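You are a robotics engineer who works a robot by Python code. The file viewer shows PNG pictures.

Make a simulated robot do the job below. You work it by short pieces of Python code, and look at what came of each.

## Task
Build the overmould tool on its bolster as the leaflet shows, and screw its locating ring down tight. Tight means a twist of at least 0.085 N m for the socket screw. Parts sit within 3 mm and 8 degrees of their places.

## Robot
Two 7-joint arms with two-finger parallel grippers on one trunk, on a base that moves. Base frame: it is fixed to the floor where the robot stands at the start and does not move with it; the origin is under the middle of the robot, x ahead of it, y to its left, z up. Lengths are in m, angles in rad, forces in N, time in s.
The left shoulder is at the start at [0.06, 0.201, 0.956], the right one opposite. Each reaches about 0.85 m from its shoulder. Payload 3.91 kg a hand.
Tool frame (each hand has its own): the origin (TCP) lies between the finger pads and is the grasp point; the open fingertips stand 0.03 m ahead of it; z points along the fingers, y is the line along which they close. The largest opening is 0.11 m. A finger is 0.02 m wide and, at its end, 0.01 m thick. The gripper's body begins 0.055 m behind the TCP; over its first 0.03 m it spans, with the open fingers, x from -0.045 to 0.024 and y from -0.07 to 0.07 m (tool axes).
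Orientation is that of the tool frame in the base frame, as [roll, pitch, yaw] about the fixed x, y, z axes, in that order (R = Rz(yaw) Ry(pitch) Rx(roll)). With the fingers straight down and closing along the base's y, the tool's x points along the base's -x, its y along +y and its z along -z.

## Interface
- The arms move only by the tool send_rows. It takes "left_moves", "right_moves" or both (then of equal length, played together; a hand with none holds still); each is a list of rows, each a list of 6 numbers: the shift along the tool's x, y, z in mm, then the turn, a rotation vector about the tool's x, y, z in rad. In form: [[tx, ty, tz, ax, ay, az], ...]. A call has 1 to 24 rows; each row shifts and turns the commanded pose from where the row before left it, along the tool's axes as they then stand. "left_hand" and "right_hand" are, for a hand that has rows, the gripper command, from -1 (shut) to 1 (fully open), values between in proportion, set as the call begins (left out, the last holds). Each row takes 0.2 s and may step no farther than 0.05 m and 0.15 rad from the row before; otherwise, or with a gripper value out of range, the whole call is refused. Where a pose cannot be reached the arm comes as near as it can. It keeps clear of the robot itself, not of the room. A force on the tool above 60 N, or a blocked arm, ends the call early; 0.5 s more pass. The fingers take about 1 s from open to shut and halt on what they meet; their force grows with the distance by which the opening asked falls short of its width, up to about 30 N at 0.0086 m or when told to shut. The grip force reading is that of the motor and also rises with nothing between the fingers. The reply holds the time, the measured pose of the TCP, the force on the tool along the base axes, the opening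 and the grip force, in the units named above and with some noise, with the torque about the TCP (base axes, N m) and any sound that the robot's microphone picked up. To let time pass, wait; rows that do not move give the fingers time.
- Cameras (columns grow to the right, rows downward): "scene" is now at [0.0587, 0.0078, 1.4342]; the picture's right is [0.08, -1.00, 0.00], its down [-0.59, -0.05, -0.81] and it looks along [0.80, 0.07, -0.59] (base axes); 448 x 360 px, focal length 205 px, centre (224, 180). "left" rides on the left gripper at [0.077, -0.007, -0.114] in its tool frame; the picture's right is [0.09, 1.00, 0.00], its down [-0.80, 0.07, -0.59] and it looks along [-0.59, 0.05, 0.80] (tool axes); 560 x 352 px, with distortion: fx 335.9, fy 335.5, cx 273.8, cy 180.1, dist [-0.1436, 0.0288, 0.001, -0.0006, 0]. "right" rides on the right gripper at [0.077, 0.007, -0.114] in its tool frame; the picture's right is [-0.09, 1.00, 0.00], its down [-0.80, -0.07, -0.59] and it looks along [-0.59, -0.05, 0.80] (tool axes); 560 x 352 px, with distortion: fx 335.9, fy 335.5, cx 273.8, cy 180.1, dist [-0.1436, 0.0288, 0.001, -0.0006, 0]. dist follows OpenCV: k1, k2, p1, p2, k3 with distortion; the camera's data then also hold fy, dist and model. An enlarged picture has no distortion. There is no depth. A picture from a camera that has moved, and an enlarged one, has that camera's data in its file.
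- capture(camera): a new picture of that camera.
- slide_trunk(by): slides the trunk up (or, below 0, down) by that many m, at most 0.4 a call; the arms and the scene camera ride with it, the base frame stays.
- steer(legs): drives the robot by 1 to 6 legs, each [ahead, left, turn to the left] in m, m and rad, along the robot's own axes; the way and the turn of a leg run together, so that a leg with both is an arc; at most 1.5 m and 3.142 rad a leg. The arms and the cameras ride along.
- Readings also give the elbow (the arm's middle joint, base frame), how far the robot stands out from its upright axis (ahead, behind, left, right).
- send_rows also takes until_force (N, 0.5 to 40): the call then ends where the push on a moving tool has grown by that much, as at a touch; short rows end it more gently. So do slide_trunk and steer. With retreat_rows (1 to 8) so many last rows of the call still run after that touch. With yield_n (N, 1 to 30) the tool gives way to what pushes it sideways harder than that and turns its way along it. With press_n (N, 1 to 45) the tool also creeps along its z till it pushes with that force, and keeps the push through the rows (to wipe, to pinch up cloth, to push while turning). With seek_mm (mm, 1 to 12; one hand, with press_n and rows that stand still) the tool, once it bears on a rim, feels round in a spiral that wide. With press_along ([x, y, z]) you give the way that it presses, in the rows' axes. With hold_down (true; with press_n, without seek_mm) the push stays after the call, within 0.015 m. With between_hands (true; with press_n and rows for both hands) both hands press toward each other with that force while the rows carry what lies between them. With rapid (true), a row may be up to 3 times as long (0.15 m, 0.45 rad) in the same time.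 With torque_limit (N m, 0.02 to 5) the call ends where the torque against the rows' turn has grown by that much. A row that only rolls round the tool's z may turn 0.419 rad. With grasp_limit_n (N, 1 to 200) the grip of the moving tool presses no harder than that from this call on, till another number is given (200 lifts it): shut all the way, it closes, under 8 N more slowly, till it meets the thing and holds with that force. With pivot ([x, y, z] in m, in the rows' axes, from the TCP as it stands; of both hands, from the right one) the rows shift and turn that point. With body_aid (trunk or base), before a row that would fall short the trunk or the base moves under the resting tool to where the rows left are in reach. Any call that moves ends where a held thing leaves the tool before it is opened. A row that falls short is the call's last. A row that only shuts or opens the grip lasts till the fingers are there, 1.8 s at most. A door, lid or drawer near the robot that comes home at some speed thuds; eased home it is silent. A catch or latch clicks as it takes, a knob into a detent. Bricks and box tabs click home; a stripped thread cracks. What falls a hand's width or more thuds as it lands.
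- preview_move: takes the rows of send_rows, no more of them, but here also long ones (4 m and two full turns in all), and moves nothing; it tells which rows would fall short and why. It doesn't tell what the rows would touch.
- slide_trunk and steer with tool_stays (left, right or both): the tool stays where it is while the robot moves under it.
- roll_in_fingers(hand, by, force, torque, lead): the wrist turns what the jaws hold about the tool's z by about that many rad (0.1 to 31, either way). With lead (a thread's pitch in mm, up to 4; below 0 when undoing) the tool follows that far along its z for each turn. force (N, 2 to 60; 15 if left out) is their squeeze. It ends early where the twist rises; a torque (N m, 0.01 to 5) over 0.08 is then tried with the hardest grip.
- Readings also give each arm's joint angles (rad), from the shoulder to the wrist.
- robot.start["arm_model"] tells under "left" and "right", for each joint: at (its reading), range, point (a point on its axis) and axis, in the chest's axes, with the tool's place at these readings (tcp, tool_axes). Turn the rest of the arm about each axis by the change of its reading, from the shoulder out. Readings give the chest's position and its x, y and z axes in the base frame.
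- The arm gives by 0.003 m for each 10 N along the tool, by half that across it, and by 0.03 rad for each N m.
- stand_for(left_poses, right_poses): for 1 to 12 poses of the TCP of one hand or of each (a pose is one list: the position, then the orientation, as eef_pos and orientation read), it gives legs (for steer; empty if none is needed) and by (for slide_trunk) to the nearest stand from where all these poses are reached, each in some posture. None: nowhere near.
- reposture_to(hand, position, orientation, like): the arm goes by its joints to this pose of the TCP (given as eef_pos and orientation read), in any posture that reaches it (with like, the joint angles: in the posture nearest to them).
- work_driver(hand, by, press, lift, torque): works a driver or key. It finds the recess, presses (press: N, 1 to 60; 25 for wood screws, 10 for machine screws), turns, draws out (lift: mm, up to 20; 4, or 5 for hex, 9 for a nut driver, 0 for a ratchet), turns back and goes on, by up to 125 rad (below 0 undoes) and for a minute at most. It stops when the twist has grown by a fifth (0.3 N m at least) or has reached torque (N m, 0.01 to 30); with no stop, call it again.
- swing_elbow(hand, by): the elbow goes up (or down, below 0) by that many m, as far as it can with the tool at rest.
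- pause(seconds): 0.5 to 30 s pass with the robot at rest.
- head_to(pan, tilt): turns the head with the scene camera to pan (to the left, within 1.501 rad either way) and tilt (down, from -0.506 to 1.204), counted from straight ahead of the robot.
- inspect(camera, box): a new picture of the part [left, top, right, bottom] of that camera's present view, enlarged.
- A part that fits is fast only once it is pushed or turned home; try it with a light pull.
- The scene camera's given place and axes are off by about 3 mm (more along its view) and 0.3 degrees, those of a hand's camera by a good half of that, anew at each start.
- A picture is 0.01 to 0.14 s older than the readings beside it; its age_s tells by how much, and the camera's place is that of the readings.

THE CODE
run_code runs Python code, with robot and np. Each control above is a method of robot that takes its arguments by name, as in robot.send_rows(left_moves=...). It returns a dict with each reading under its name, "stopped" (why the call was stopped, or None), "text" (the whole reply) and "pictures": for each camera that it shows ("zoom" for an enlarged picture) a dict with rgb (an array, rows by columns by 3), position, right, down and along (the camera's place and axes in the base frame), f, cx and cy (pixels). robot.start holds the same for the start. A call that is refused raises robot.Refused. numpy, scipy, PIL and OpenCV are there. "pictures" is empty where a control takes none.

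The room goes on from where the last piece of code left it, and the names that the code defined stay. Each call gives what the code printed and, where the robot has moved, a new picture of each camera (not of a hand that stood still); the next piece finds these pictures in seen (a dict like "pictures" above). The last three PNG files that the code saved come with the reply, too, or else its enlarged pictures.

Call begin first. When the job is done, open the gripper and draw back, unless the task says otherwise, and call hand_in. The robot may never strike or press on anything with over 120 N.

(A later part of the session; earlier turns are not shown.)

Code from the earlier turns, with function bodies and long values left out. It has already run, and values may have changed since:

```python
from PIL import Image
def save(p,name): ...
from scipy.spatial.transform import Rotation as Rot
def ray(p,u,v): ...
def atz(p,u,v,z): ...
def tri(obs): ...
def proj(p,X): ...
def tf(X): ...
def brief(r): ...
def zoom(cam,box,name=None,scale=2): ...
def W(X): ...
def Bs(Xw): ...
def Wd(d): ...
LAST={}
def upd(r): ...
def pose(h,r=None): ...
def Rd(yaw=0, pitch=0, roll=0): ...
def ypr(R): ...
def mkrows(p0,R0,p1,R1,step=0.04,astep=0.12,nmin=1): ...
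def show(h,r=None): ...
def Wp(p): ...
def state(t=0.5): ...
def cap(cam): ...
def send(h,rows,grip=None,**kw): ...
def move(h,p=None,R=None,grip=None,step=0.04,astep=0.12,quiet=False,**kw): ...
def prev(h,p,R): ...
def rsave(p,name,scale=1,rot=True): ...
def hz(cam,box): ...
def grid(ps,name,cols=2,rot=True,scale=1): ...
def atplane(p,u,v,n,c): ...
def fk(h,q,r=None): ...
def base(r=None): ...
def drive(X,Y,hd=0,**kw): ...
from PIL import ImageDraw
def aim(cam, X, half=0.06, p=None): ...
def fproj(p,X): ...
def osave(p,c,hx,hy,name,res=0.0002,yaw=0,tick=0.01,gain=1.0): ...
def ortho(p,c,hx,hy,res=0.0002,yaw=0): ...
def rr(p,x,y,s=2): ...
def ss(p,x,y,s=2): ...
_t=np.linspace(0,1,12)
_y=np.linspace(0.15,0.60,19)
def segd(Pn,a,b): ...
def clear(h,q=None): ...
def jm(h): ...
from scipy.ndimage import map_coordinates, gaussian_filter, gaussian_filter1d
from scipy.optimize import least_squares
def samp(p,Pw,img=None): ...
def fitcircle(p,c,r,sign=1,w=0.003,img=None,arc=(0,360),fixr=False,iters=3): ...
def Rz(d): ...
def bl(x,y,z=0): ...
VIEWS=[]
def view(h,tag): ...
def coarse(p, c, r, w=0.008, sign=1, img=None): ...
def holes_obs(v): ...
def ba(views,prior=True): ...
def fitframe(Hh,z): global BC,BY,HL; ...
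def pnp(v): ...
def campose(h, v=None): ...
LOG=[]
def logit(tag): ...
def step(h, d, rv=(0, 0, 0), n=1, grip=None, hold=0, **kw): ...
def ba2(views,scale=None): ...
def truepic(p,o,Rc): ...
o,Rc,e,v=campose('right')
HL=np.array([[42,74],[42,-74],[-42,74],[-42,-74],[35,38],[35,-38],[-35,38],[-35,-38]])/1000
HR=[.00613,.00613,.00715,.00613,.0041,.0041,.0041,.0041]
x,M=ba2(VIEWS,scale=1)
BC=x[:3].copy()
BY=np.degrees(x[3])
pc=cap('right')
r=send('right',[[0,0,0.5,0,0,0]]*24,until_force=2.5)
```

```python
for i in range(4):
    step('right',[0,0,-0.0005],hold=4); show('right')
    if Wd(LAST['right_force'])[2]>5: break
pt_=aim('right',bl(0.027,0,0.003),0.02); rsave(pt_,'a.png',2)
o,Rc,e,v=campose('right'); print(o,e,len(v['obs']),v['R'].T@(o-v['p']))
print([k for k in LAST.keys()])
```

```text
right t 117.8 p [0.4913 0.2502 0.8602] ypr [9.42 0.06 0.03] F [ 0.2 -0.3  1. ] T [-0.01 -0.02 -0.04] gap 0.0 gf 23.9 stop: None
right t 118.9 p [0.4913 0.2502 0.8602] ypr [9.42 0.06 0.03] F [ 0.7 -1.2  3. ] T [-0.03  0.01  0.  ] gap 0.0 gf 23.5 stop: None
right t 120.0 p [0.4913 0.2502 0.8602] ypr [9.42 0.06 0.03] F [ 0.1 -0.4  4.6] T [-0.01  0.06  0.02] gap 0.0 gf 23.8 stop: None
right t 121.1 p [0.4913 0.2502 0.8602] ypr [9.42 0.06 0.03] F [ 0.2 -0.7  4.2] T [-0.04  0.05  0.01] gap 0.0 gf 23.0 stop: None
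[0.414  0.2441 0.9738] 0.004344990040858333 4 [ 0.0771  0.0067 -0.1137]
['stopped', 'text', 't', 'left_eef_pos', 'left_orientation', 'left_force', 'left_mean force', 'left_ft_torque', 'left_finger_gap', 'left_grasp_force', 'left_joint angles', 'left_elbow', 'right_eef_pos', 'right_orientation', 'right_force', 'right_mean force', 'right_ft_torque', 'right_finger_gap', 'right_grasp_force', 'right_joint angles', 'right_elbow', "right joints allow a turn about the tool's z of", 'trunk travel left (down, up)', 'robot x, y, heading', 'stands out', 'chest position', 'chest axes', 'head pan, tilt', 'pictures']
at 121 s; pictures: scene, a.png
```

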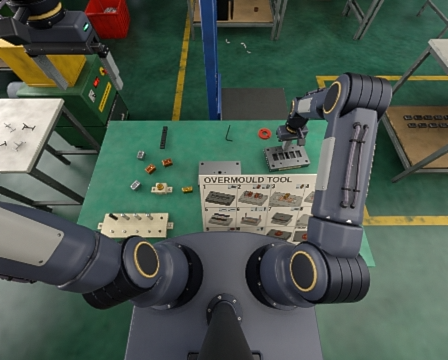

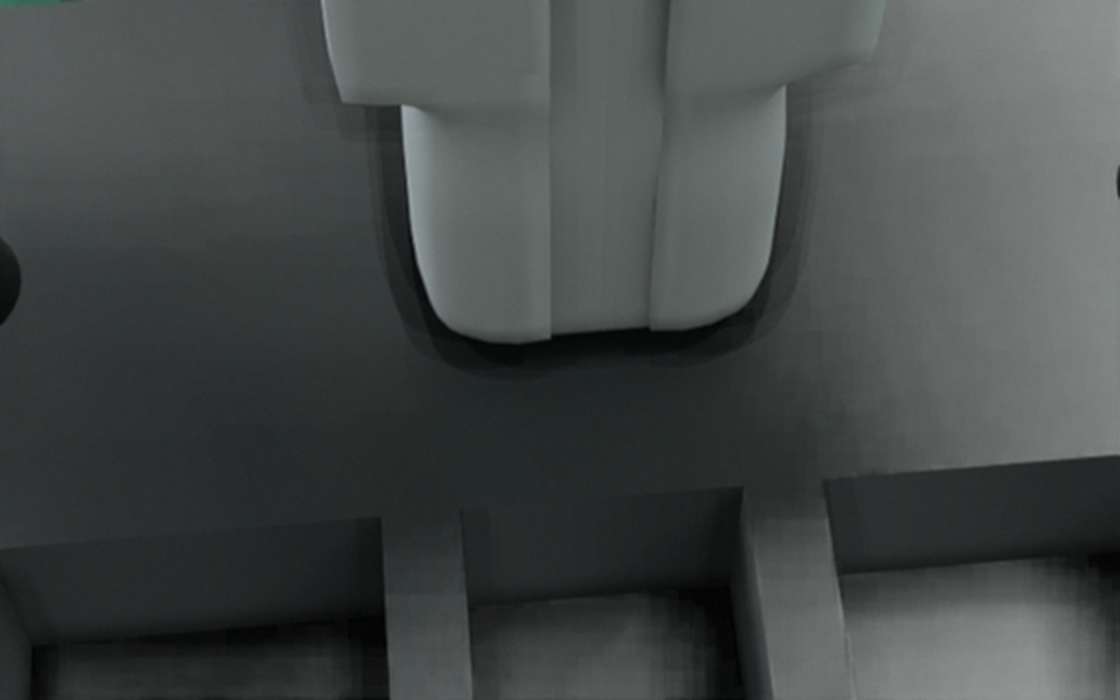

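```python
step('right',[0,0,0.04])
move('right',[0.46,0.30,1.16],Rd(10,0),grip=1)
MOUNT={'right':np.r_[0.0004,0.0018,0.0008,np.radians([-0.04,0.156,0])],'left':np.zeros(6)}
CAM0={'right':np.array([0.0767,0.0068,-0.1142]),'left':np.array([0.0767,-0.0068,-0.1142])}
def fixp(p,h):
    if h=='scene': return p
    pp,R=pose(h); m=MOUNT[h]; q=dict(p)
    q['position']=0.5*(p['position']+pp+R@CAM0[h])+R@m[:3]
    dR=R@Rot.from_rotvec(m[3:]).as_matrix()@R.T
    for k in ('right','down','along'): q[k]=dR@p[k]
    q['tR']=R; q['tp']=q['position']-R@(CAM0[h]+m[:3]); q['gap']=LAST[h+'_finger_gap']; q['h']=h
    return q
def look(h,X,half,full=None): return fixp(aim(h,X,half,full),h)
b=base()
move('left',[b[0]+0.25,b[1]+0.50,1.28],Rd(30,0)); jm('left')
drive(-0.085,0.76,until_force=10)
show('right'); jm('right')
```

```text
right t 123.9 p [0.4594 0.3006 1.1596] ypr [ 9.82 -0.23 -0.03] F [-0.6 -0.8 -0.5] T [ 0.   -0.01  0.01] gap 0.1095 gf 0.1 stop: None
left t 126.3 p [0.162  1.0177 1.2797] ypr [29.99 -0.17  0.21] F [-1.  -0.5  0.1] T [-0.01 -0.    0.01] gap 0.1101 gf 0.0 stop: None
left q [0.766, -0.155, 0.035, 1.405, -0.257, 1.653, -0.253] elbow [-0.0596  0.8032  1.4622] {'upper': np.float64(0.229), 'fore': np.float64(0.477), 'hand': np.float64(0.424), 'cam': np.float64(0.492)} chest 1.1341
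base [-0.0808  0.7573  0.    ] stop: None
right t 131.7 p [0.4612 0.5418 1.1606] ypr [ 9.99 -0.17 -0.09] F [0.  0.9 0.5] T [0.01 0.01 0.01] gap 0.1095 gf 0.0 stop: None
right q [-0.328, 0.585, -0.326, 1.21, -0.175, 1.393, -0.093] elbow [0.1527 0.5151 1.4234] {'upper': np.float64(0.198), 'fore': np.float64(0.28), 'hand': np.float64(0.192), 'cam': np.float64(0.223)} chest 1.1352
at 132 s; pictures: scene, right, left
```

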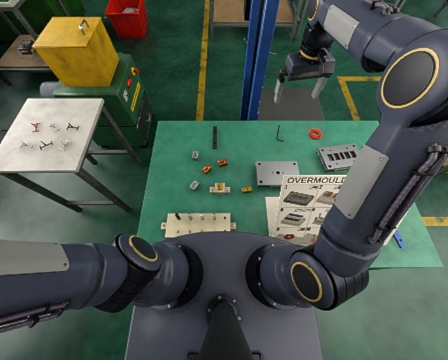

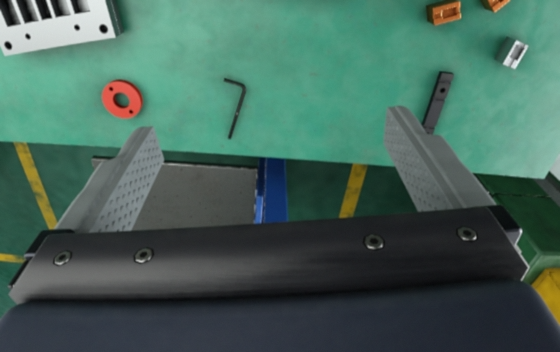

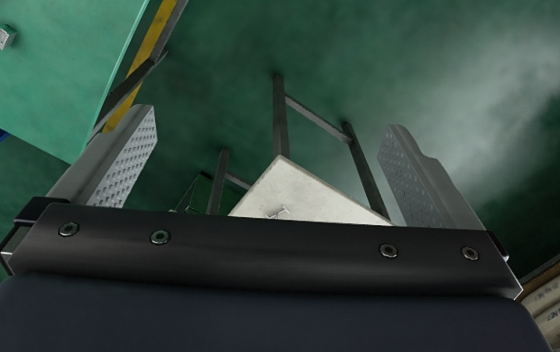

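```python
LEAF=np.array([[0.083+0.155*t,y,0.80+0.26*t] for t in _t for y in _y]+[[0.28-0.09*t,y,0.80+0.18*t] for t in _t for y in _y])
move('right',[0.44,0.80,1.12],Rd(10,0)); jm('right')
move('right',[0.38,0.81,1.02],Rd(0,-8)); jm('right'); state()
pA=look('right',[0.39,0.81,0.82],0.12)
osave(pA,[0.39,0.81,0.826],0.12,0.16,'a.png',res=0.0003,tick=0.02)
```

```text
right t 133.6 p [0.4393 0.7989 1.1206] ypr [ 9.99 -0.17 -0.09] F [-0.8  0.5 -0.7] T [ 0.01 -0.03  0.01] gap 0.1095 gf 0.1 stop: None
right q [-0.684, 0.883, -0.229, 1.103, -0.129, 1.351, 0.387] elbow [0.1779 0.6343 1.3927] {'upper': np.float64(0.187), 'fore': np.float64(0.265), 'hand': np.float64(0.237), 'cam': np.float64(0.248)} chest 1.1352
right t 134.8 p [0.3789 0.8118 1.0176] ypr [-0.09 -7.85  0.09] F [0.5 0.3 0.3] T [-0.03 -0.01  0.  ] gap 0.1095 gf 0.1 stop: None
right q [-0.695, 0.946, -0.225, 1.36, -0.042, 1.147, 0.581] elbow [0.1874 0.6517 1.3813] {'upper': np.float64(0.184), 'fore': np.float64(0.222), 'hand': np.float64(0.164), 'cam': np.float64(0.205)} chest 1.1361
at 135 s; pictures: scene, right, a.png
```

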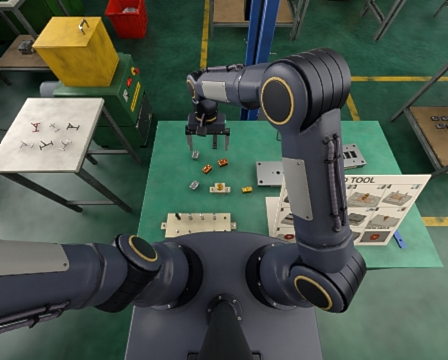

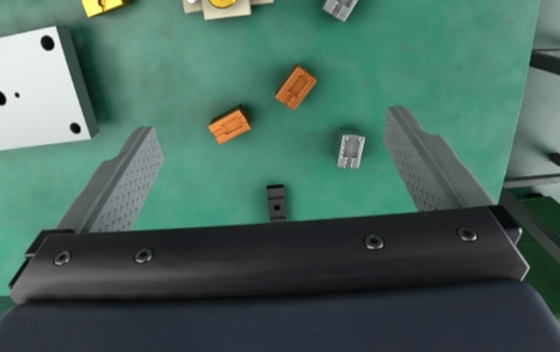

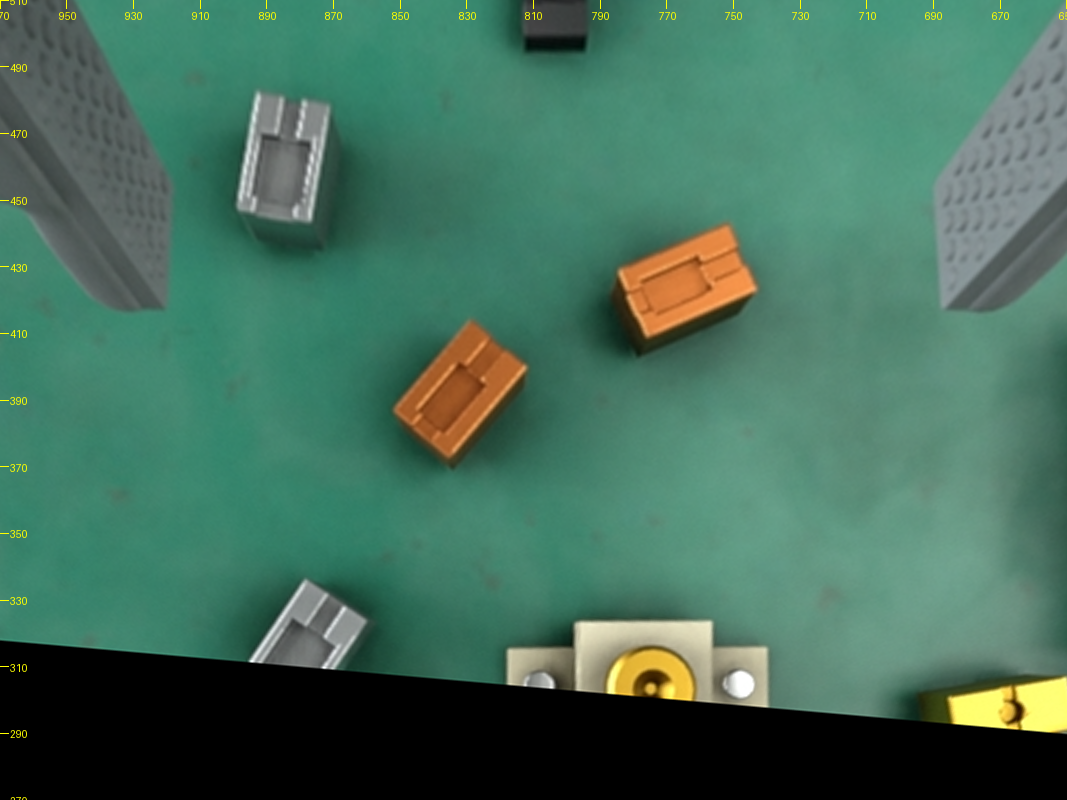

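```python
def seg(a,b,n=None,m=0.08):
    a=np.array(a,float);b=np.array(b,float); n=n or 8
    t=np.linspace(m,1-m,n)[:,None]; return np.c_[a+(b-a)*t,np.tile((b-a)/np.linalg.norm(b-a),(n,1))]
def circ(c,r,n=24,a0=0,a1=360):
    th=np.radians(np.linspace(a0,a1,n,endpoint=(a1-a0)<360)); return np.c_[np.array(c)+r*np.c_[np.cos(th),np.sin(th),0*th],-np.sin(th),np.cos(th),0*th]
def rect(cx,cy,z,hx,hy,n=8):
    c=[(cx+hx,cy+hy,z),(cx+hx,cy-hy,z),(cx-hx,cy-hy,z),(cx-hx,cy+hy,z)]
    return np.vstack([seg(c[i],c[(i+1)%4],n) for i in range(4)])
def boxedges(hx,hy,z0,z1,n=10):
    return np.vstack([rect(0,0,z0,hx,hy,n),rect(0,0,z1,hx,hy,n)]+[seg((a*hx,b*hy,z0),(a*hx,b*hy,z1),n) for a in (1,-1) for b in (1,-1)])
def xf(E,R,t): return np.c_[E[:,:3]@R.T+t,E[:,3:]@R.T]
def obox(R,t,lo,hi): return (R,np.array(t,float),np.array(lo,float),np.array(hi,float))
def hidden(o,Pn,boxes,eps=0.0004):
    hid=np.zeros(len(Pn),bool); L=np.linalg.norm(Pn-o,axis=1)
    for R,t,lo,hi in boxes:
        a=(o-t)@R; d=((Pn-t)@R-a)/L[:,None]; d=np.where(np.abs(d)<1e-9,1e-9,d)
        t0=(lo-a)/d; t1=(hi-a)/d; tn=np.minimum(t0,t1).max(1); tx=np.maximum(t0,t1).min(1)
        hid|=(tx-tn>eps)&(tn<L-eps)&(tx>0)
    return hid
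def gripboxes(p):
    if 'tR' not in p: return []
    R,t,g=p['tR'],p['tp'],p['gap']/2; m=0.001
    B=[obox(R,t,[-0.045,-0.075,-0.09],[0.026,0.075,-0.054])]
    for s in (1,-1):
        for (th,z0,z1) in [(0.0105,0.0,0.030),(0.019,-0.056,0.012)]:
            y=sorted([s*(g-0.0002),s*(g+th+m)]); B.append(obox(R,t,[-0.0115,y[0],z0],[0.0115,y[1],z1+m]))
    return B
def prep(p):
    if '_g' not in p: p['_g']=gaussian_filter(np.sqrt(p['rgb'].astype(float)+4)*16,(0.7,0.7,0))
    return p['_g']
def measure(p,E,w,thr=1.0):
    # nearest strong picture edge across each model edge point; w in m
    g=prep(p); uv=fproj(p,E[:,:3]); tv=fproj(p,E[:,:3]+E[:,3:]*1e-4)-uv; tv/=np.linalg.norm(tv,axis=1)[:,None]+1e-12
    nv=np.c_[-tv[:,1],tv[:,0]]; sc=p['f']/((E[:,:3]-p['position'])@p['along'])
    wp=max(w*np.median(sc),2.5); s=np.arange(-np.ceil(wp)-1,np.ceil(wp)+1.01,0.5)
    V=0
    for a in (-2,0,2):
        Q=uv[:,None]+nv[:,None]*s[None,:,None]+tv[:,None]*a-0.5
        V=V+np.stack([map_coordinates(g[...,c],[Q[...,1],Q[...,0]],order=1,cval=np.nan) for c in range(3)],-1)/3
    G=np.nan_to_num(np.linalg.norm(V[:,2:]-V[:,:-2],axis=2)/np.sqrt(3)); s=s[1:-1]
    k=np.clip((G*np.exp(-0.5*(s/wp)**2)).argmax(1),1,len(s)-2); i=np.arange(len(E))
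    for _ in range(2): k=np.clip(k+np.where(G[i,k+1]>G[i,k],1,np.where(G[i,k-1]>G[i,k],-1,0)),1,len(s)-2)
    a,b,c=G[i,k-1],G[i,k],G[i,k+1]; den=a-2*b+c
    off=s[k]+0.5*np.clip(0.5*(a-c)/np.where(np.abs(den)<1e-9,-1e-9,den),-1,1)
    ok=(b>thr)&(b>=a)&(b>=c)&np.isfinite(V[:,len(s)//2,0])
    return uv+nv*off[:,None],nv,sc,ok,np.clip(b/6,0.3,1)
def efit(pics,fun,x0,sig,ws=(0.002,0.001,0.0005,0.0003),occ=(),xp=None,thr=1.5,noise=0.00015):
    # fun(x,p) -> (edges, own boxes)
    x=np.array(x0,float); xp=x.copy() if xp is None else np.array(xp,float); sig=np.array(sig,float)
    for w in ws:
        D=[]
        for p in pics:
            E,own=fun(x,p); vis=~hidden(p['position'],E[:,:3],list(own)+list(occ)+gripboxes(p))
            m,nv,sc,ok,wt=measure(p,E,w,thr); ok&=vis; D.append((m,nv,sc,ok,wt,vis))
        def raw(x): return np.concatenate([(((fproj(p,fun(x,p)[0][:,:3])-m)*nv).sum(1)/sc)[ok] for p,(m,nv,sc,ok,wt,vis) in zip(pics,D)])
        wts=np.concatenate([d[4][d[3]] for d in D])
        for it in range(4):
            r0=raw(x); J=np.stack([(raw(x+np.eye(len(x))[j]*1e-5)-r0)/1e-5 for j in range(len(x))],1)
            rw=wts/(1+(r0/(0.35*w))**2)/noise**2/3
            H=J.T@(J*rw[:,None])+np.diag(1/sig**2)
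            x=x-np.linalg.solve(H,J.T@(rw*r0)+(x-xp)/sig**2)
    r0=raw(x)
    return dict(x=x,sd=np.sqrt(np.diag(np.linalg.inv(H))),n=len(r0),inl=float((np.abs(r0)<0.0002).mean()) if len(r0) else 0,med=float(np.median(np.abs(r0)))*1000 if len(r0) else 9,D=D)
def overlay(p,Es,scale=2,rot=True,occ=(),gain=1.0):
    im=Image.fromarray(np.clip(p['rgb']*float(gain),0,255).astype(np.uint8)); im=im.resize((int(im.width*scale),int(im.height*scale)),Image.LANCZOS); d=ImageDraw.Draw(im)
    for (E,own),col in zip(Es,[(255,0,0),(255,255,0),(0,255,255),(255,0,255)]*5):
        vis=~hidden(p['position'],E[:,:3],list(own)+list(occ)+gripboxes(p))
        for u,v in fproj(p,E[vis,:3])*scale-0.5: d.ellipse([u-1,v-1,u+1,v+1],fill=col)
    return im.rotate(180) if rot else im
def sheet(ims,name,cols=2):
    w=max(i.width for i in ims);h=max(i.height for i in ims); rows=-(-len(ims)//cols)
    S_=Image.new('RGB',(w*cols,h*rows))
    for k,i in enumerate(ims): S_.paste(i,((k%cols)*w,(k//cols)*h))
    S_.save(name)
def blockfun(x,p):  # x,y,ztop,yaw,hx,hy,h
    R=Rz(np.degrees(x[3])); return xf(boxedges(x[4],x[5],-x[6],0),R,x[:3]),[obox(R,x[:3],[-x[4],-x[5],-x[6]],[x[4],x[5],0])]
INS={'g1':[0.463,0.885,171],'c1':[0.392,0.832,140],'c2':[0.426,0.764,112],'g2':[0.316,0.879,145],'br':[0.296,0.667,100]}
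IP={k:[] for k in INS}
def shots(keys):
    state(); f=cap('right')
    for k in keys: IP[k].append(look('right',[*INS[k][:2],0.815],0.03,f))
shots(['g1','c1','c2'])
move('right',[0.37,0.76,0.97],Rd(50,0)); jm('right'); shots(['g1','c1','c2','g2'])
move('right',[0.40,0.86,0.97],Rd(-70,0)); jm('right'); shots(['g1','c1','c2','g2','br'])
ims=[]
for k in ['g1','c1','c2']:
    a=INS[k]; f=efit(IP[k],blockfun,[a[0],a[1],0.826,np.radians(a[2]),0.018,0.011,0.026],[.01,.01,.01,.2,.002,.002,.005],ws=(0.003,0.002,0.0015,0.001,0.0006))
    print(k,f['x'],np.degrees(f['x'][3]),f['n'],f['inl'],f['med'])
    ims+=[overlay(p,[blockfun(f['x'],p)],1) for p in IP[k]]
sheet(ims,'a.png',3)
```

```text
right t 137.9 p [0.3707 0.7586 0.9722] ypr [49.93  0.34 -0.21] F [-0.1  0.6  0.1] T [0.02 0.01 0.01] gap 0.1095 gf 0.0 stop: None
right q [-0.541, 0.862, -0.087, 1.646, -0.335, 0.824, -0.141] elbow [0.1964 0.6036 1.3916] {'upper': np.float64(0.182), 'fore': np.float64(0.165), 'hand': np.float64(0.155), 'cam': np.float64(0.095)} chest 1.1361
right t 142.6 p [0.3987 0.8598 0.9689] ypr [-69.53   0.17  -0.26] F [ 0.2 -0.5  0.1] T [-0.01  0.03  0.01] gap 0.1095 gf 0.1 stop: None
right q [-0.922, 1.168, -0.546, 1.285, 0.262, 0.995, 1.676] elbow [0.1658 0.7434 1.3447] {'upper': np.float64(0.183), 'fore': np.float64(0.228), 'hand': np.float64(0.208), 'cam': np.float64(0.323)} chest 1.1366
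g1 [0.4622 0.8845 0.8271 2.966  0.0176 0.011  0.025 ] 169.93763598467308 224 0.5892857142857143 0.15295730417027623
c1 [0.3933 0.8317 0.8259 2.4324 0.018  0.0109 0.0248] 139.36860181932403 265 0.7094339622641509 0.07710658542353074
c2 [0.4261 0.7631 0.8256 1.9766 0.0181 0.0109 0.0245] 113.24970683385412 242 0.628099173553719 0.10151493156749063
at 143 s; pictures: scene, right, a.png
```

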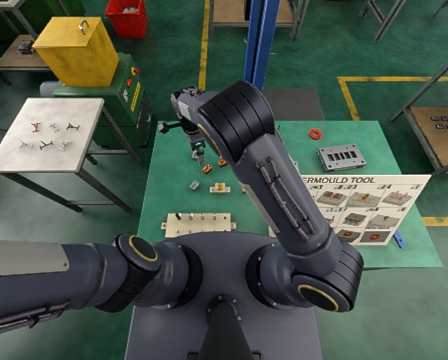

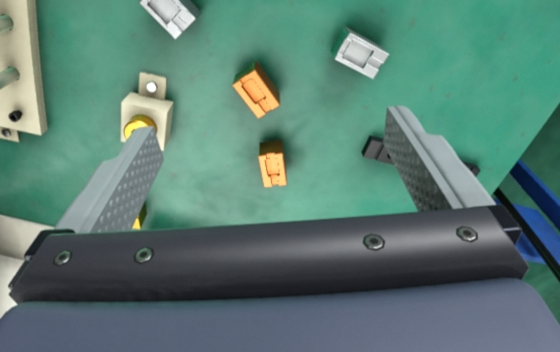

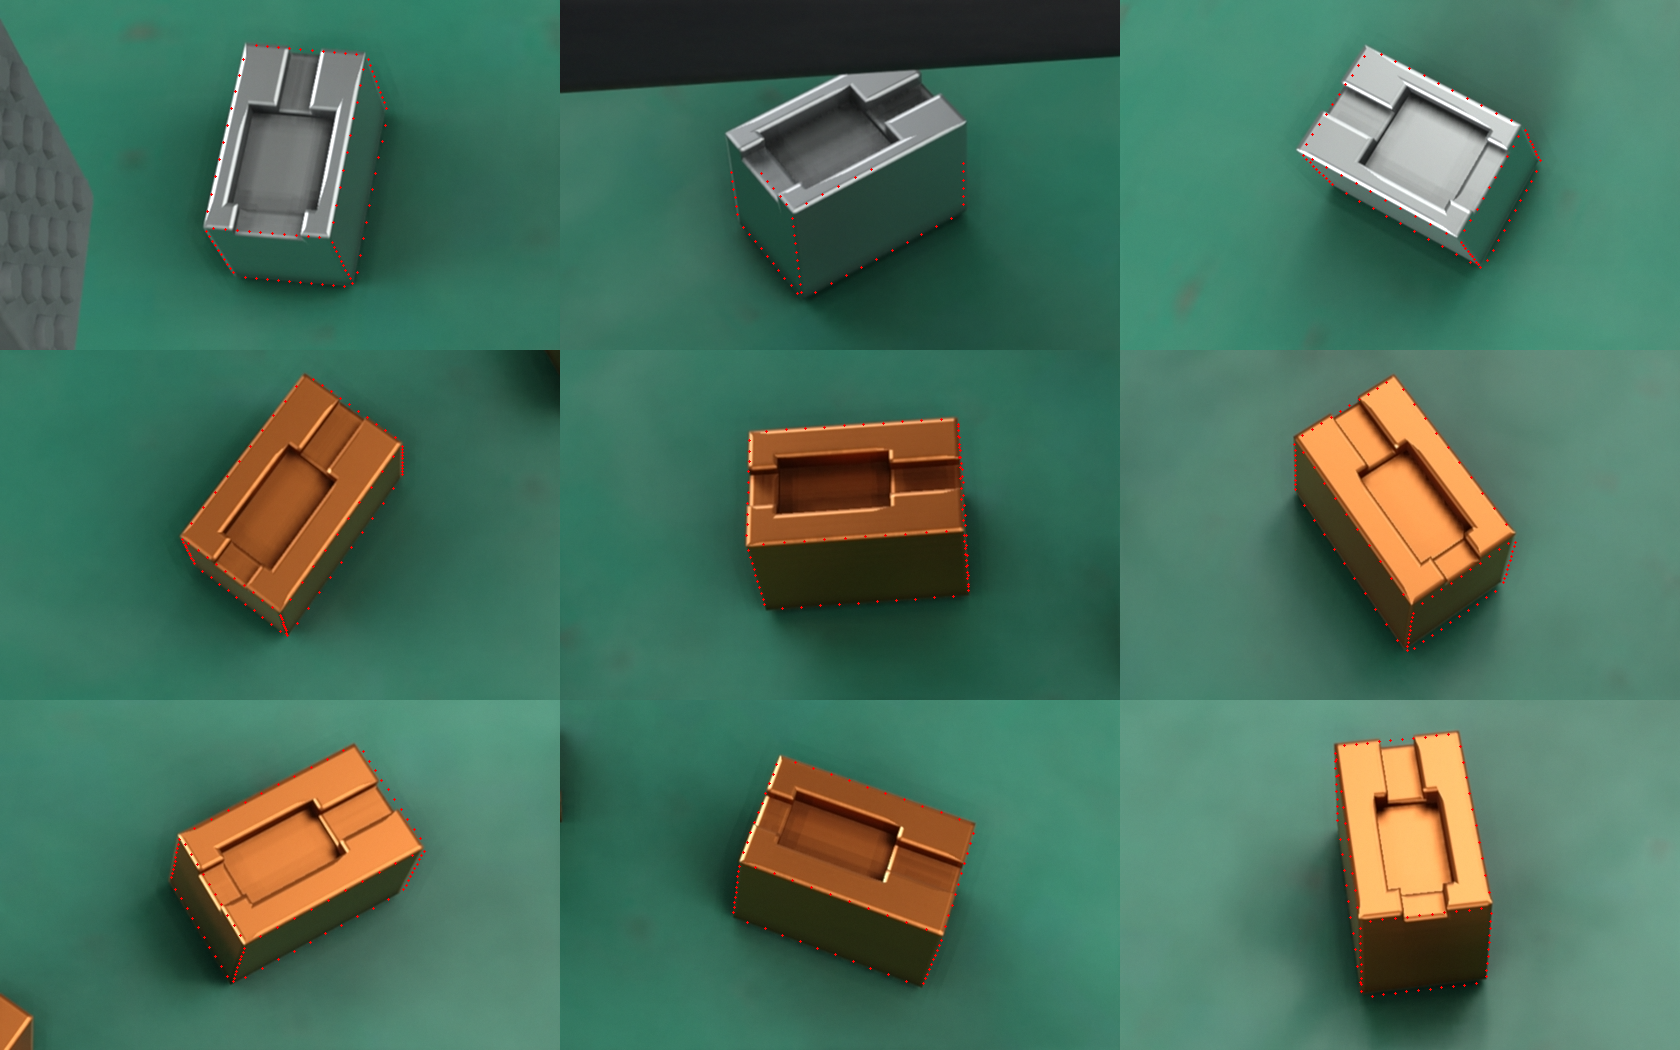

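```python
ZT=0.801
def gcmd(gap): return float(np.clip(2*gap/0.11-1,-1,1))
def locblock(a,hy=0.011,half=0.028):
    p=look('right',[a[0],a[1],0.815],half)
    f=efit([p],blockfun,[a[0],a[1],0.826,np.radians(a[2]),0.018,hy,0.025],[.005,.005,.0005,.2,.00005,.00005,.0001],ws=(0.003,0.002,0.001,0.0006))
    print('block',f['x'][:3],np.degrees(f['x'][3]),f['n'],f['inl'],'in tool',p['tR'].T@(f['x'][:3]-p['tp'])*1000)
    return f,p
INS['g1']=[0.4622,0.8845,170]; INS['c1']=[0.3933,0.8317,139.4]; INS['c2']=[0.4261,0.7631,113.2]
a=INS['g1']
move('right',[a[0],a[1],0.93],Rd(a[2]-90,0),grip=gcmd(0.054)); jm('right')
move('right',[a[0],a[1],0.868],Rd(a[2]-90,0)); state()
f,p=locblock(a); overlay(p,[blockfun(f['x'],p)]).save('a.png')
```

```text
right t 148.0 p [0.4624 0.8845 0.929 ] ypr [79.62 -0.    0.03] F [-0.2 -0.4 -0.1] T [-0.02 -0.02 -0.01] gap 0.0544 gf 0.2 stop: None
right q [-0.557, 1.332, 0.021, 0.908, -0.351, 1.121, -0.637] elbow [0.2551 0.6897 1.2709] {'upper': np.float64(0.122), 'fore': np.float64(0.17), 'hand': np.float64(0.293), 'cam': np.float64(0.26)} chest 1.1366
right t 148.9 p [0.4632 0.8843 0.8683] ypr [79.9  -0.06 -0.38] F [-0.9 -0.5  0.7] T [ 0.    0.   -0.01] gap 0.0544 gf 0.1 stop: None
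block [0.4633 0.8844 0.8259] 170.10657033843222 69 0.7391304347826086 in tool [-0.4896  0.2581 42.7602]
at 149 s; pictures: scene, right, a.png
```

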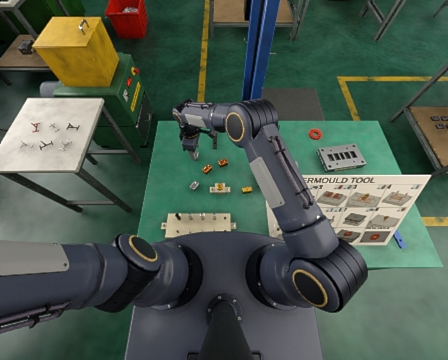

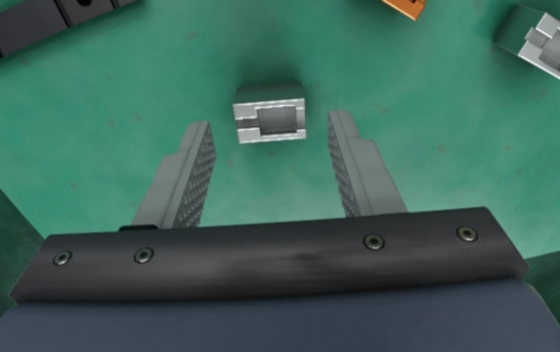

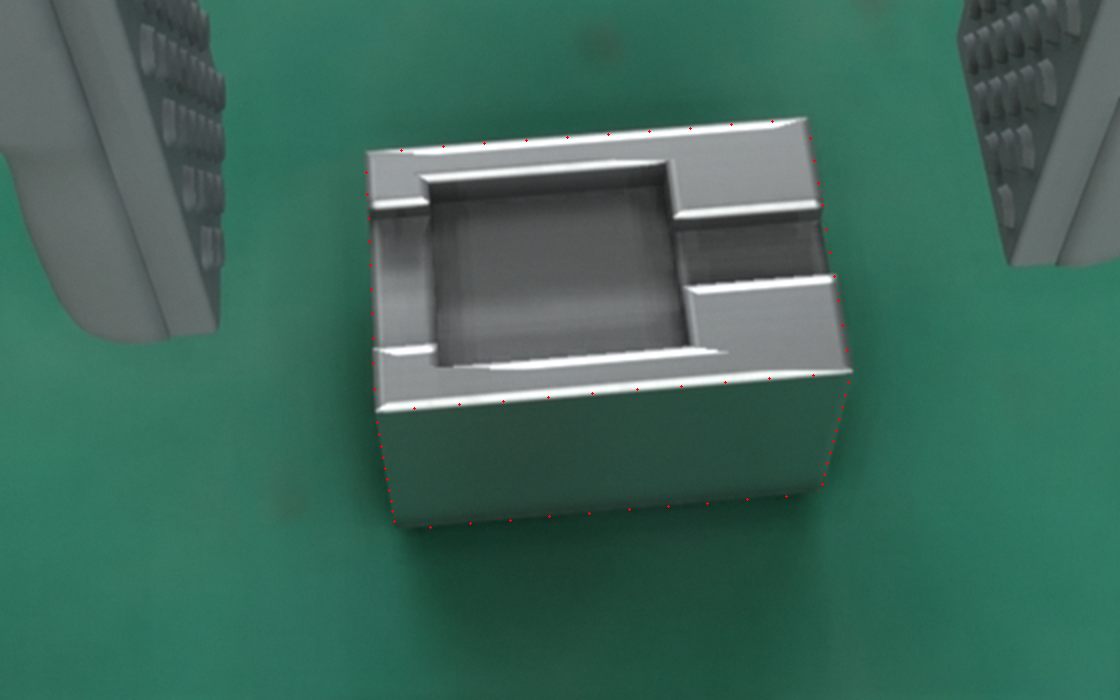

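```python
Z6=[0.]*6
def grip(h,g,n=1,**kw):
    r=send(h,[Z6]*n,g,**kw); state(); show(h); return r
def tstep(h,d_mm,rv=(0,0,0),n=1,hold=0,grip=None,**kw):
    # tool-frame step
    rows=[[float(x)/n for x in list(d_mm)+list(np.radians(rv))]]*n+[Z6]*hold
    return send(h,rows,grip,**kw)
tstep('right',[-0.4,0.2,21.2],n=6,until_force=6); show('right')
grip('right',-1)
f,p=locblock(a); i1=overlay(p,[blockfun(f['x'],p)],1.5)
tstep('right',[0,0,-60],n=4); state(); show('right')
pp,R=pose('right'); p2=look('right',pp+R@[0,0,0.035],0.025); sheet([i1,overlay(p2,[],1.5)],'a.png',1)
```

```text
right t 151.1 p [0.4631 0.8855 0.8476] ypr [80.02 -0.06 -0.38] F [ 0.1 -0.6  0. ] T [-0.01  0.02  0.  ] gap 0.0544 gf 0.0 stop: None
right t 152.7 p [0.4633 0.8849 0.8477] ypr [80.08  0.23 -0.26] F [0.6 0.4 0.1] T [ 0.01 -0.05  0.01] gap 0.0357 gf 29.7 stop: None
block [0.4628 0.8843 0.8262] 170.17123240633802 50 0.96 in tool [ 1.3834 -0.0667 21.736 ]
right t 155.0 p [0.4622 0.8841 0.9079] ypr [80.08  0.23 -0.26] F [ 0.1 -0.3 -1.6] T [0.01 0.01 0.03] gap 0.0357 gf 29.5 stop: None
at 155 s; pictures: scene, right, a.png
```

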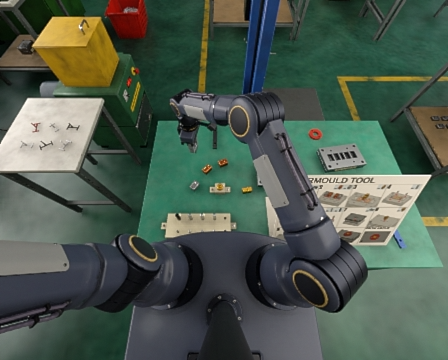

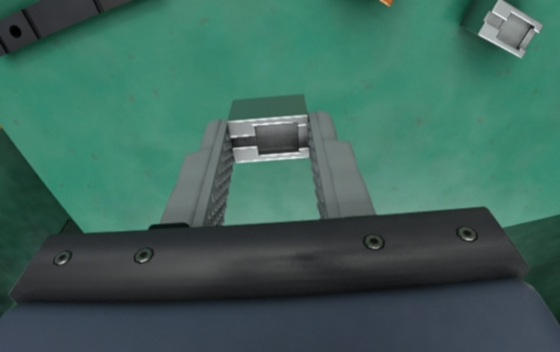

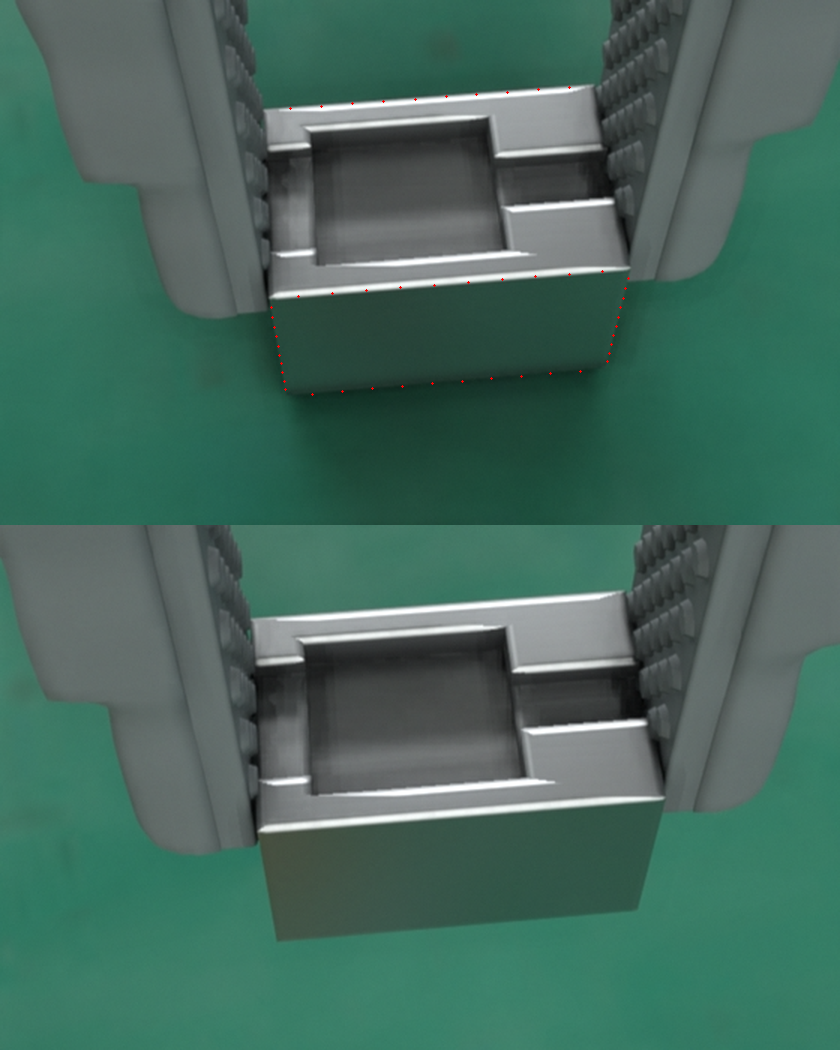

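```python
BX=-0.087
def transit(Y,yaw,z=1.0):
    b=base(); pp,R=pose('right')
    if pp[2]<z-0.01: move('right',[pp[0],pp[1],z],None,quiet=True)
    move('right',[0.46,b[1]-0.2,z],Rd(yaw,0),quiet=True)
    c=clear('right'); assert min(c.values())>0.04,c
    drive(BX,Y,until_force=10); jm('right')
transit(0.47,0)
PY=[0.052,0.024,0,-0.024,-0.052]
move('right',bl(0,-0.052,0.047+0.04),Rd(BY-90,0)); jm('right'); state()
```

```text
base [-0.0875  0.4692  0.002 ] stop: None
right q [-0.279, 0.778, -0.36, 1.443, -0.12, 0.96, 0.082] elbow [0.1984 0.2428 1.3832] {'upper': np.float64(0.182), 'fore': np.float64(0.184), 'hand': np.float64(0.168), 'cam': np.float64(0.116)} chest 1.1353
right t 168.1 p [0.4626 0.1909 0.9183] ypr [-80.59   0.06  -0.03] F [ 0.   0.  -1.5] T [0.   0.   0.01] gap 0.0357 gf 29.5 stop: None
right q [-0.229, 0.974, -0.649, 1.405, 0.241, 0.826, 1.089] elbow [0.2436 0.2643 1.3375] {'upper': np.float64(0.154), 'fore': np.float64(0.142), 'hand': np.float64(0.122), 'cam': np.float64(0.178)} chest 1.1353
at 169 s; pictures: scene, right, left
```

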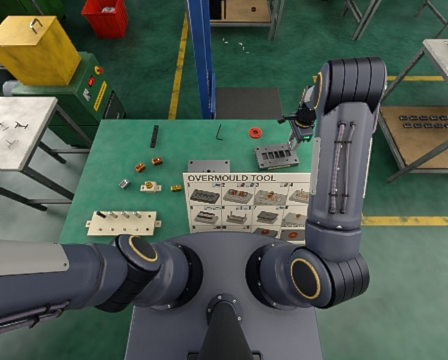

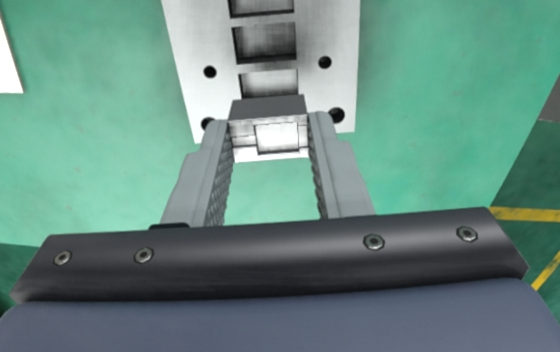

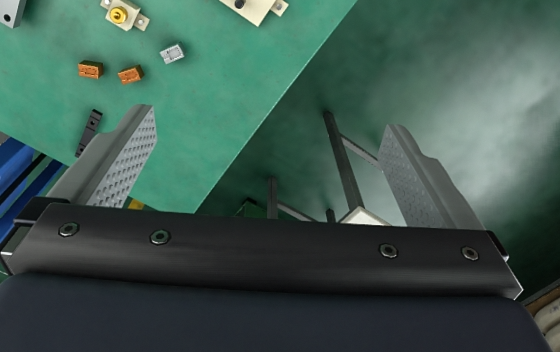

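```python
PHX=0.01815; PHY=[0.01115,0.01115,0.00815,0.01115,0.01115]
FILLED=set(); PLACED=[]   # PLACED: boxes in the bolster's frame
def bolsterE(e=0.0):
    E=[rect(0,0,0,0.055,0.087,24)]
    for k in range(5):
        if ('p',k) not in FILLED: E.append(rect(0,PY[k],0,PHX+e,PHY[k]+e,8))
    for k in range(8):
        if ('h',k) not in FILLED: E.append(circ([*HL[k],0],HR[k],20))
    return np.vstack(E)
def P6(x): return Rot.from_rotvec([x[3],x[4],0]).as_matrix()@Rz(np.degrees(x[5])),np.array(x[:3])
def bolfun(x,p):
    R,t=P6(x); return xf(bolsterE(x[6] if len(x)>6 else 0),R,t),[obox(R,t,lo,hi) for lo,hi in PLACED]
def blockfun6(dims):
    hx,hy,h=dims
    def fun(x,p):   # origin at the middle of the bottom face
        R,t=P6(x); return xf(boxedges(hx,hy,0,h,14),R,t),[obox(R,t,[-hx,-hy,0],[hx,hy,h])]
    return fun
def to6(R,t):
    yaw=np.arctan2(R[1,0]-R[0,1],R[0,0]+R[1,1]); rv=Rot.from_matrix(R@Rz(-np.degrees(yaw))).as_rotvec(); return np.r_[t,rv[:2],yaw]
def views(h,pts):
    f=cap(h); return [look(h,X,half,f) for X,half in pts]
def fitbol(ps,occ=(),ws=(0.003,0.0015,0.0007,0.0004),extra=False):
    x0=np.r_[BC,0,0,np.radians(BY)]; sig=[.002,.002,.001,.003,.003,.005]
    if extra: x0=np.r_[x0,0]; sig=sig+[0.001]
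    return efit(ps,bolfun,x0,sig,ws=ws,occ=occ)
HELD=dict(R=Rd(0).T@Rz(90),t=np.array([0.001,0,0.0467]))
def fitheld(ps,fun,sig=(.001,.0005,.0005,.006,.006,.006),ws=(0.0015,0.0008,0.0004),**kw):
    p=ps[0]; x0=to6(p['tR']@HELD['R'],p['tp']+p['tR']@HELD['t'])
    f=efit(ps,fun,x0,sig,ws=ws,**kw); R,t=P6(f['x'])
    f['Rt']=p['tR'].T@R; f['tt']=p['tR'].T@(t-p['tp']); return f
pp,R=pose('right')
ps=views('right',[(pp+R@[0,0,0.035],0.025),(bl(0,-0.04),0.05)])
fun=blockfun6((0.018,0.011,0.025))
fh=fitheld(ps[:1],fun); print(fh['tt']*1000,np.degrees(fh['x'][3:]),fh['sd']*1000,fh['n'],fh['inl'])
fb=fitbol(ps[1:],occ=fun(fh['x'],None)[1],extra=True); print((fb['x'][:3]-BC)*1000,np.degrees(fb['x'][3:6]),fb['x'][6]*1000,fb['sd']*1000,fb['n'],fb['inl'])
sheet([overlay(p,[bolfun(fb['x'],p),fun(fh['x'],p)],2,occ=fun(fh['x'],None)[1]) for p in ps],'a.png',1)
```

```text
[ 0.935   0.0377 46.9853] [-0.3152 -0.0037  9.7392] [0.0844 0.1325 0.2575 3.5472 4.5015 4.0115] 70 0.9857142857142858
[-0.2479 -0.3581 -0.6194] [0.0222 0.0467 9.4415] -0.00705486772132427 [0.0547 0.0628 0.2011 2.6954 2.3985 1.2372 0.0353] 150 0.8066666666666666
at 169 s; pictures: a.png
```

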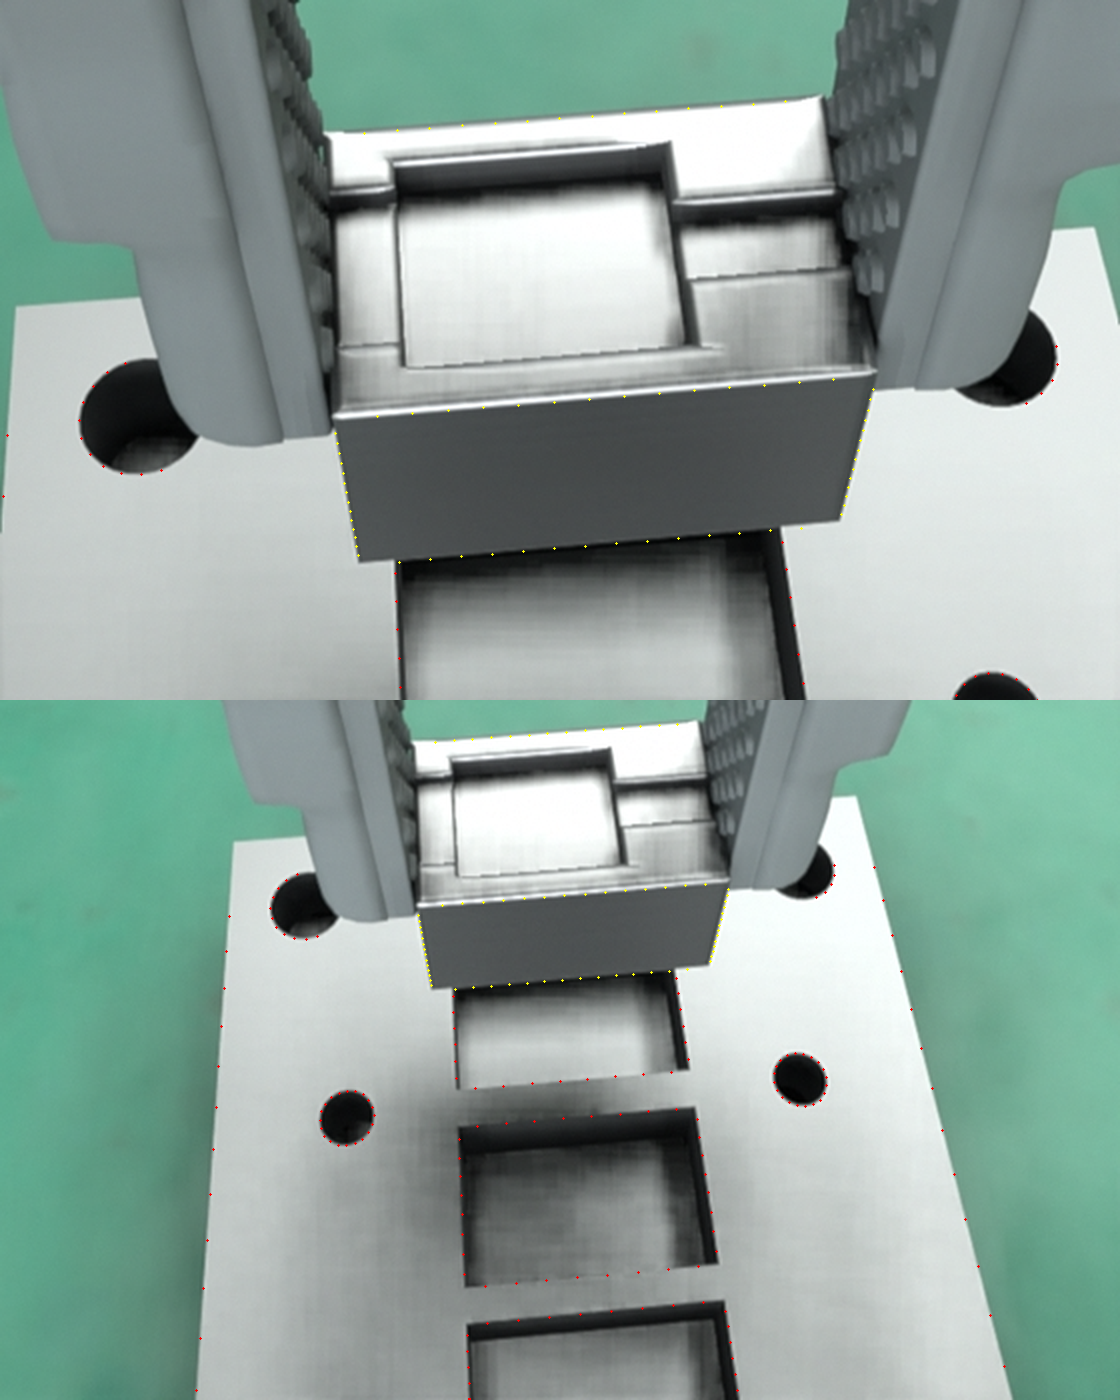

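```python
REL={}
def relpose(fun,tgt,bolview=None,h='right',heldview=None,quiet=False,**kw):
    state(); pp,R=pose(h)
    ps=views(h,[heldview or (pp+R@(HELD['t']-[0,0,0.012]),0.025)]+(bolview or [(bl(*tgt[:2])+R@[0.012,0,0],0.055)]))
    fh=fitheld(ps[:1],fun,**kw); occ=fun(fh['x'],ps[0])[1]
    fb=fitbol(ps,occ=occ)
    Rb,tb=P6(fb['x']); Rh,th=P6(fh['x'])
    t=Rb.T@(th-tb)-np.array(tgt); r=to6(Rb.T@Rh,t)[3:]
    REL.update(ps=ps,fh=fh,fb=fb,t=t,r=r,Rb=Rb,th=th,fun=fun,occ=occ)
    if not quiet: print('off mm',np.round(t*1000,2),'deg',np.round(np.degrees(r),2),'| held',np.round(fh['tt']*1000,2),fh['n'],round(fh['inl'],2),'| bol',np.round((tb-BC)*1000,1),fb['n'],round(fb['inl'],2),'F',np.round(Wd(LAST[h+'_force']),1))
    return t,r
def relshow(name='a.png',gain=1):
    sheet([overlay(p,[bolfun(REL['fb']['x'],p),REL['fun'](REL['fh']['x'],p)],2,occ=REL['occ'],gain=gain) for p in REL['ps'][:2]],name,1)
def correct(dt,dr=(0,0,0),h='right',n=None,**kw):
    # shift the held part's reference point by dt and turn it by dr (bolster axes)
    Rb=REL['Rb']; dR=Rot.from_rotvec(Rb@np.array(dr,float)).as_matrix(); tp=REL['ps'][0]['tp']
    d=Rb@np.array(dt,float)+(dR-np.eye(3))@(tp-REL['th'])
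    return step(h,d,np.degrees(Rb@np.array(dr,float)),n=n or int(max(1,np.linalg.norm(d)/0.006)),**kw)
tgt=[0,PY[4],0]
t,r=relpose(fun,tgt); HELD['t']=REL['fh']['tt'].copy()
correct(-t+[0,0,0.005],-r)
t,r=relpose(fun,tgt)
correct(-t+[0,0,0.0025],-r*[0,0,1])
t,r=relpose(fun,tgt)
relshow()
```

```text
off mm [ 1.08  0.48 40.8 ] deg [-0.36  0.01  0.34] | held [ 0.95  0.09 47.  ] 70 0.99 | bol [-0.1 -0.2 -0.3] 191 0.79 F [-0.4  0.3 -1. ]
off mm [-0.31  0.96  4.28] deg [ 0.66 -0.01 -0.06] | held [ 1.1  -0.19 46.88] 67 0.91 | bol [-0.1  0.3 -0.4] 213 0.76 F [-0.2  0.  -1.7]
off mm [-0.7  -0.88  3.12] deg [ 0.25  0.01 -0.28] | held [ 1.11  0.04 47.11] 69 0.97 | bol [ 0.5  1.1 -0.1] 196 0.79 F [ 0.4  0.3 -2.2]
at 172 s; pictures: scene, right, a.png
```

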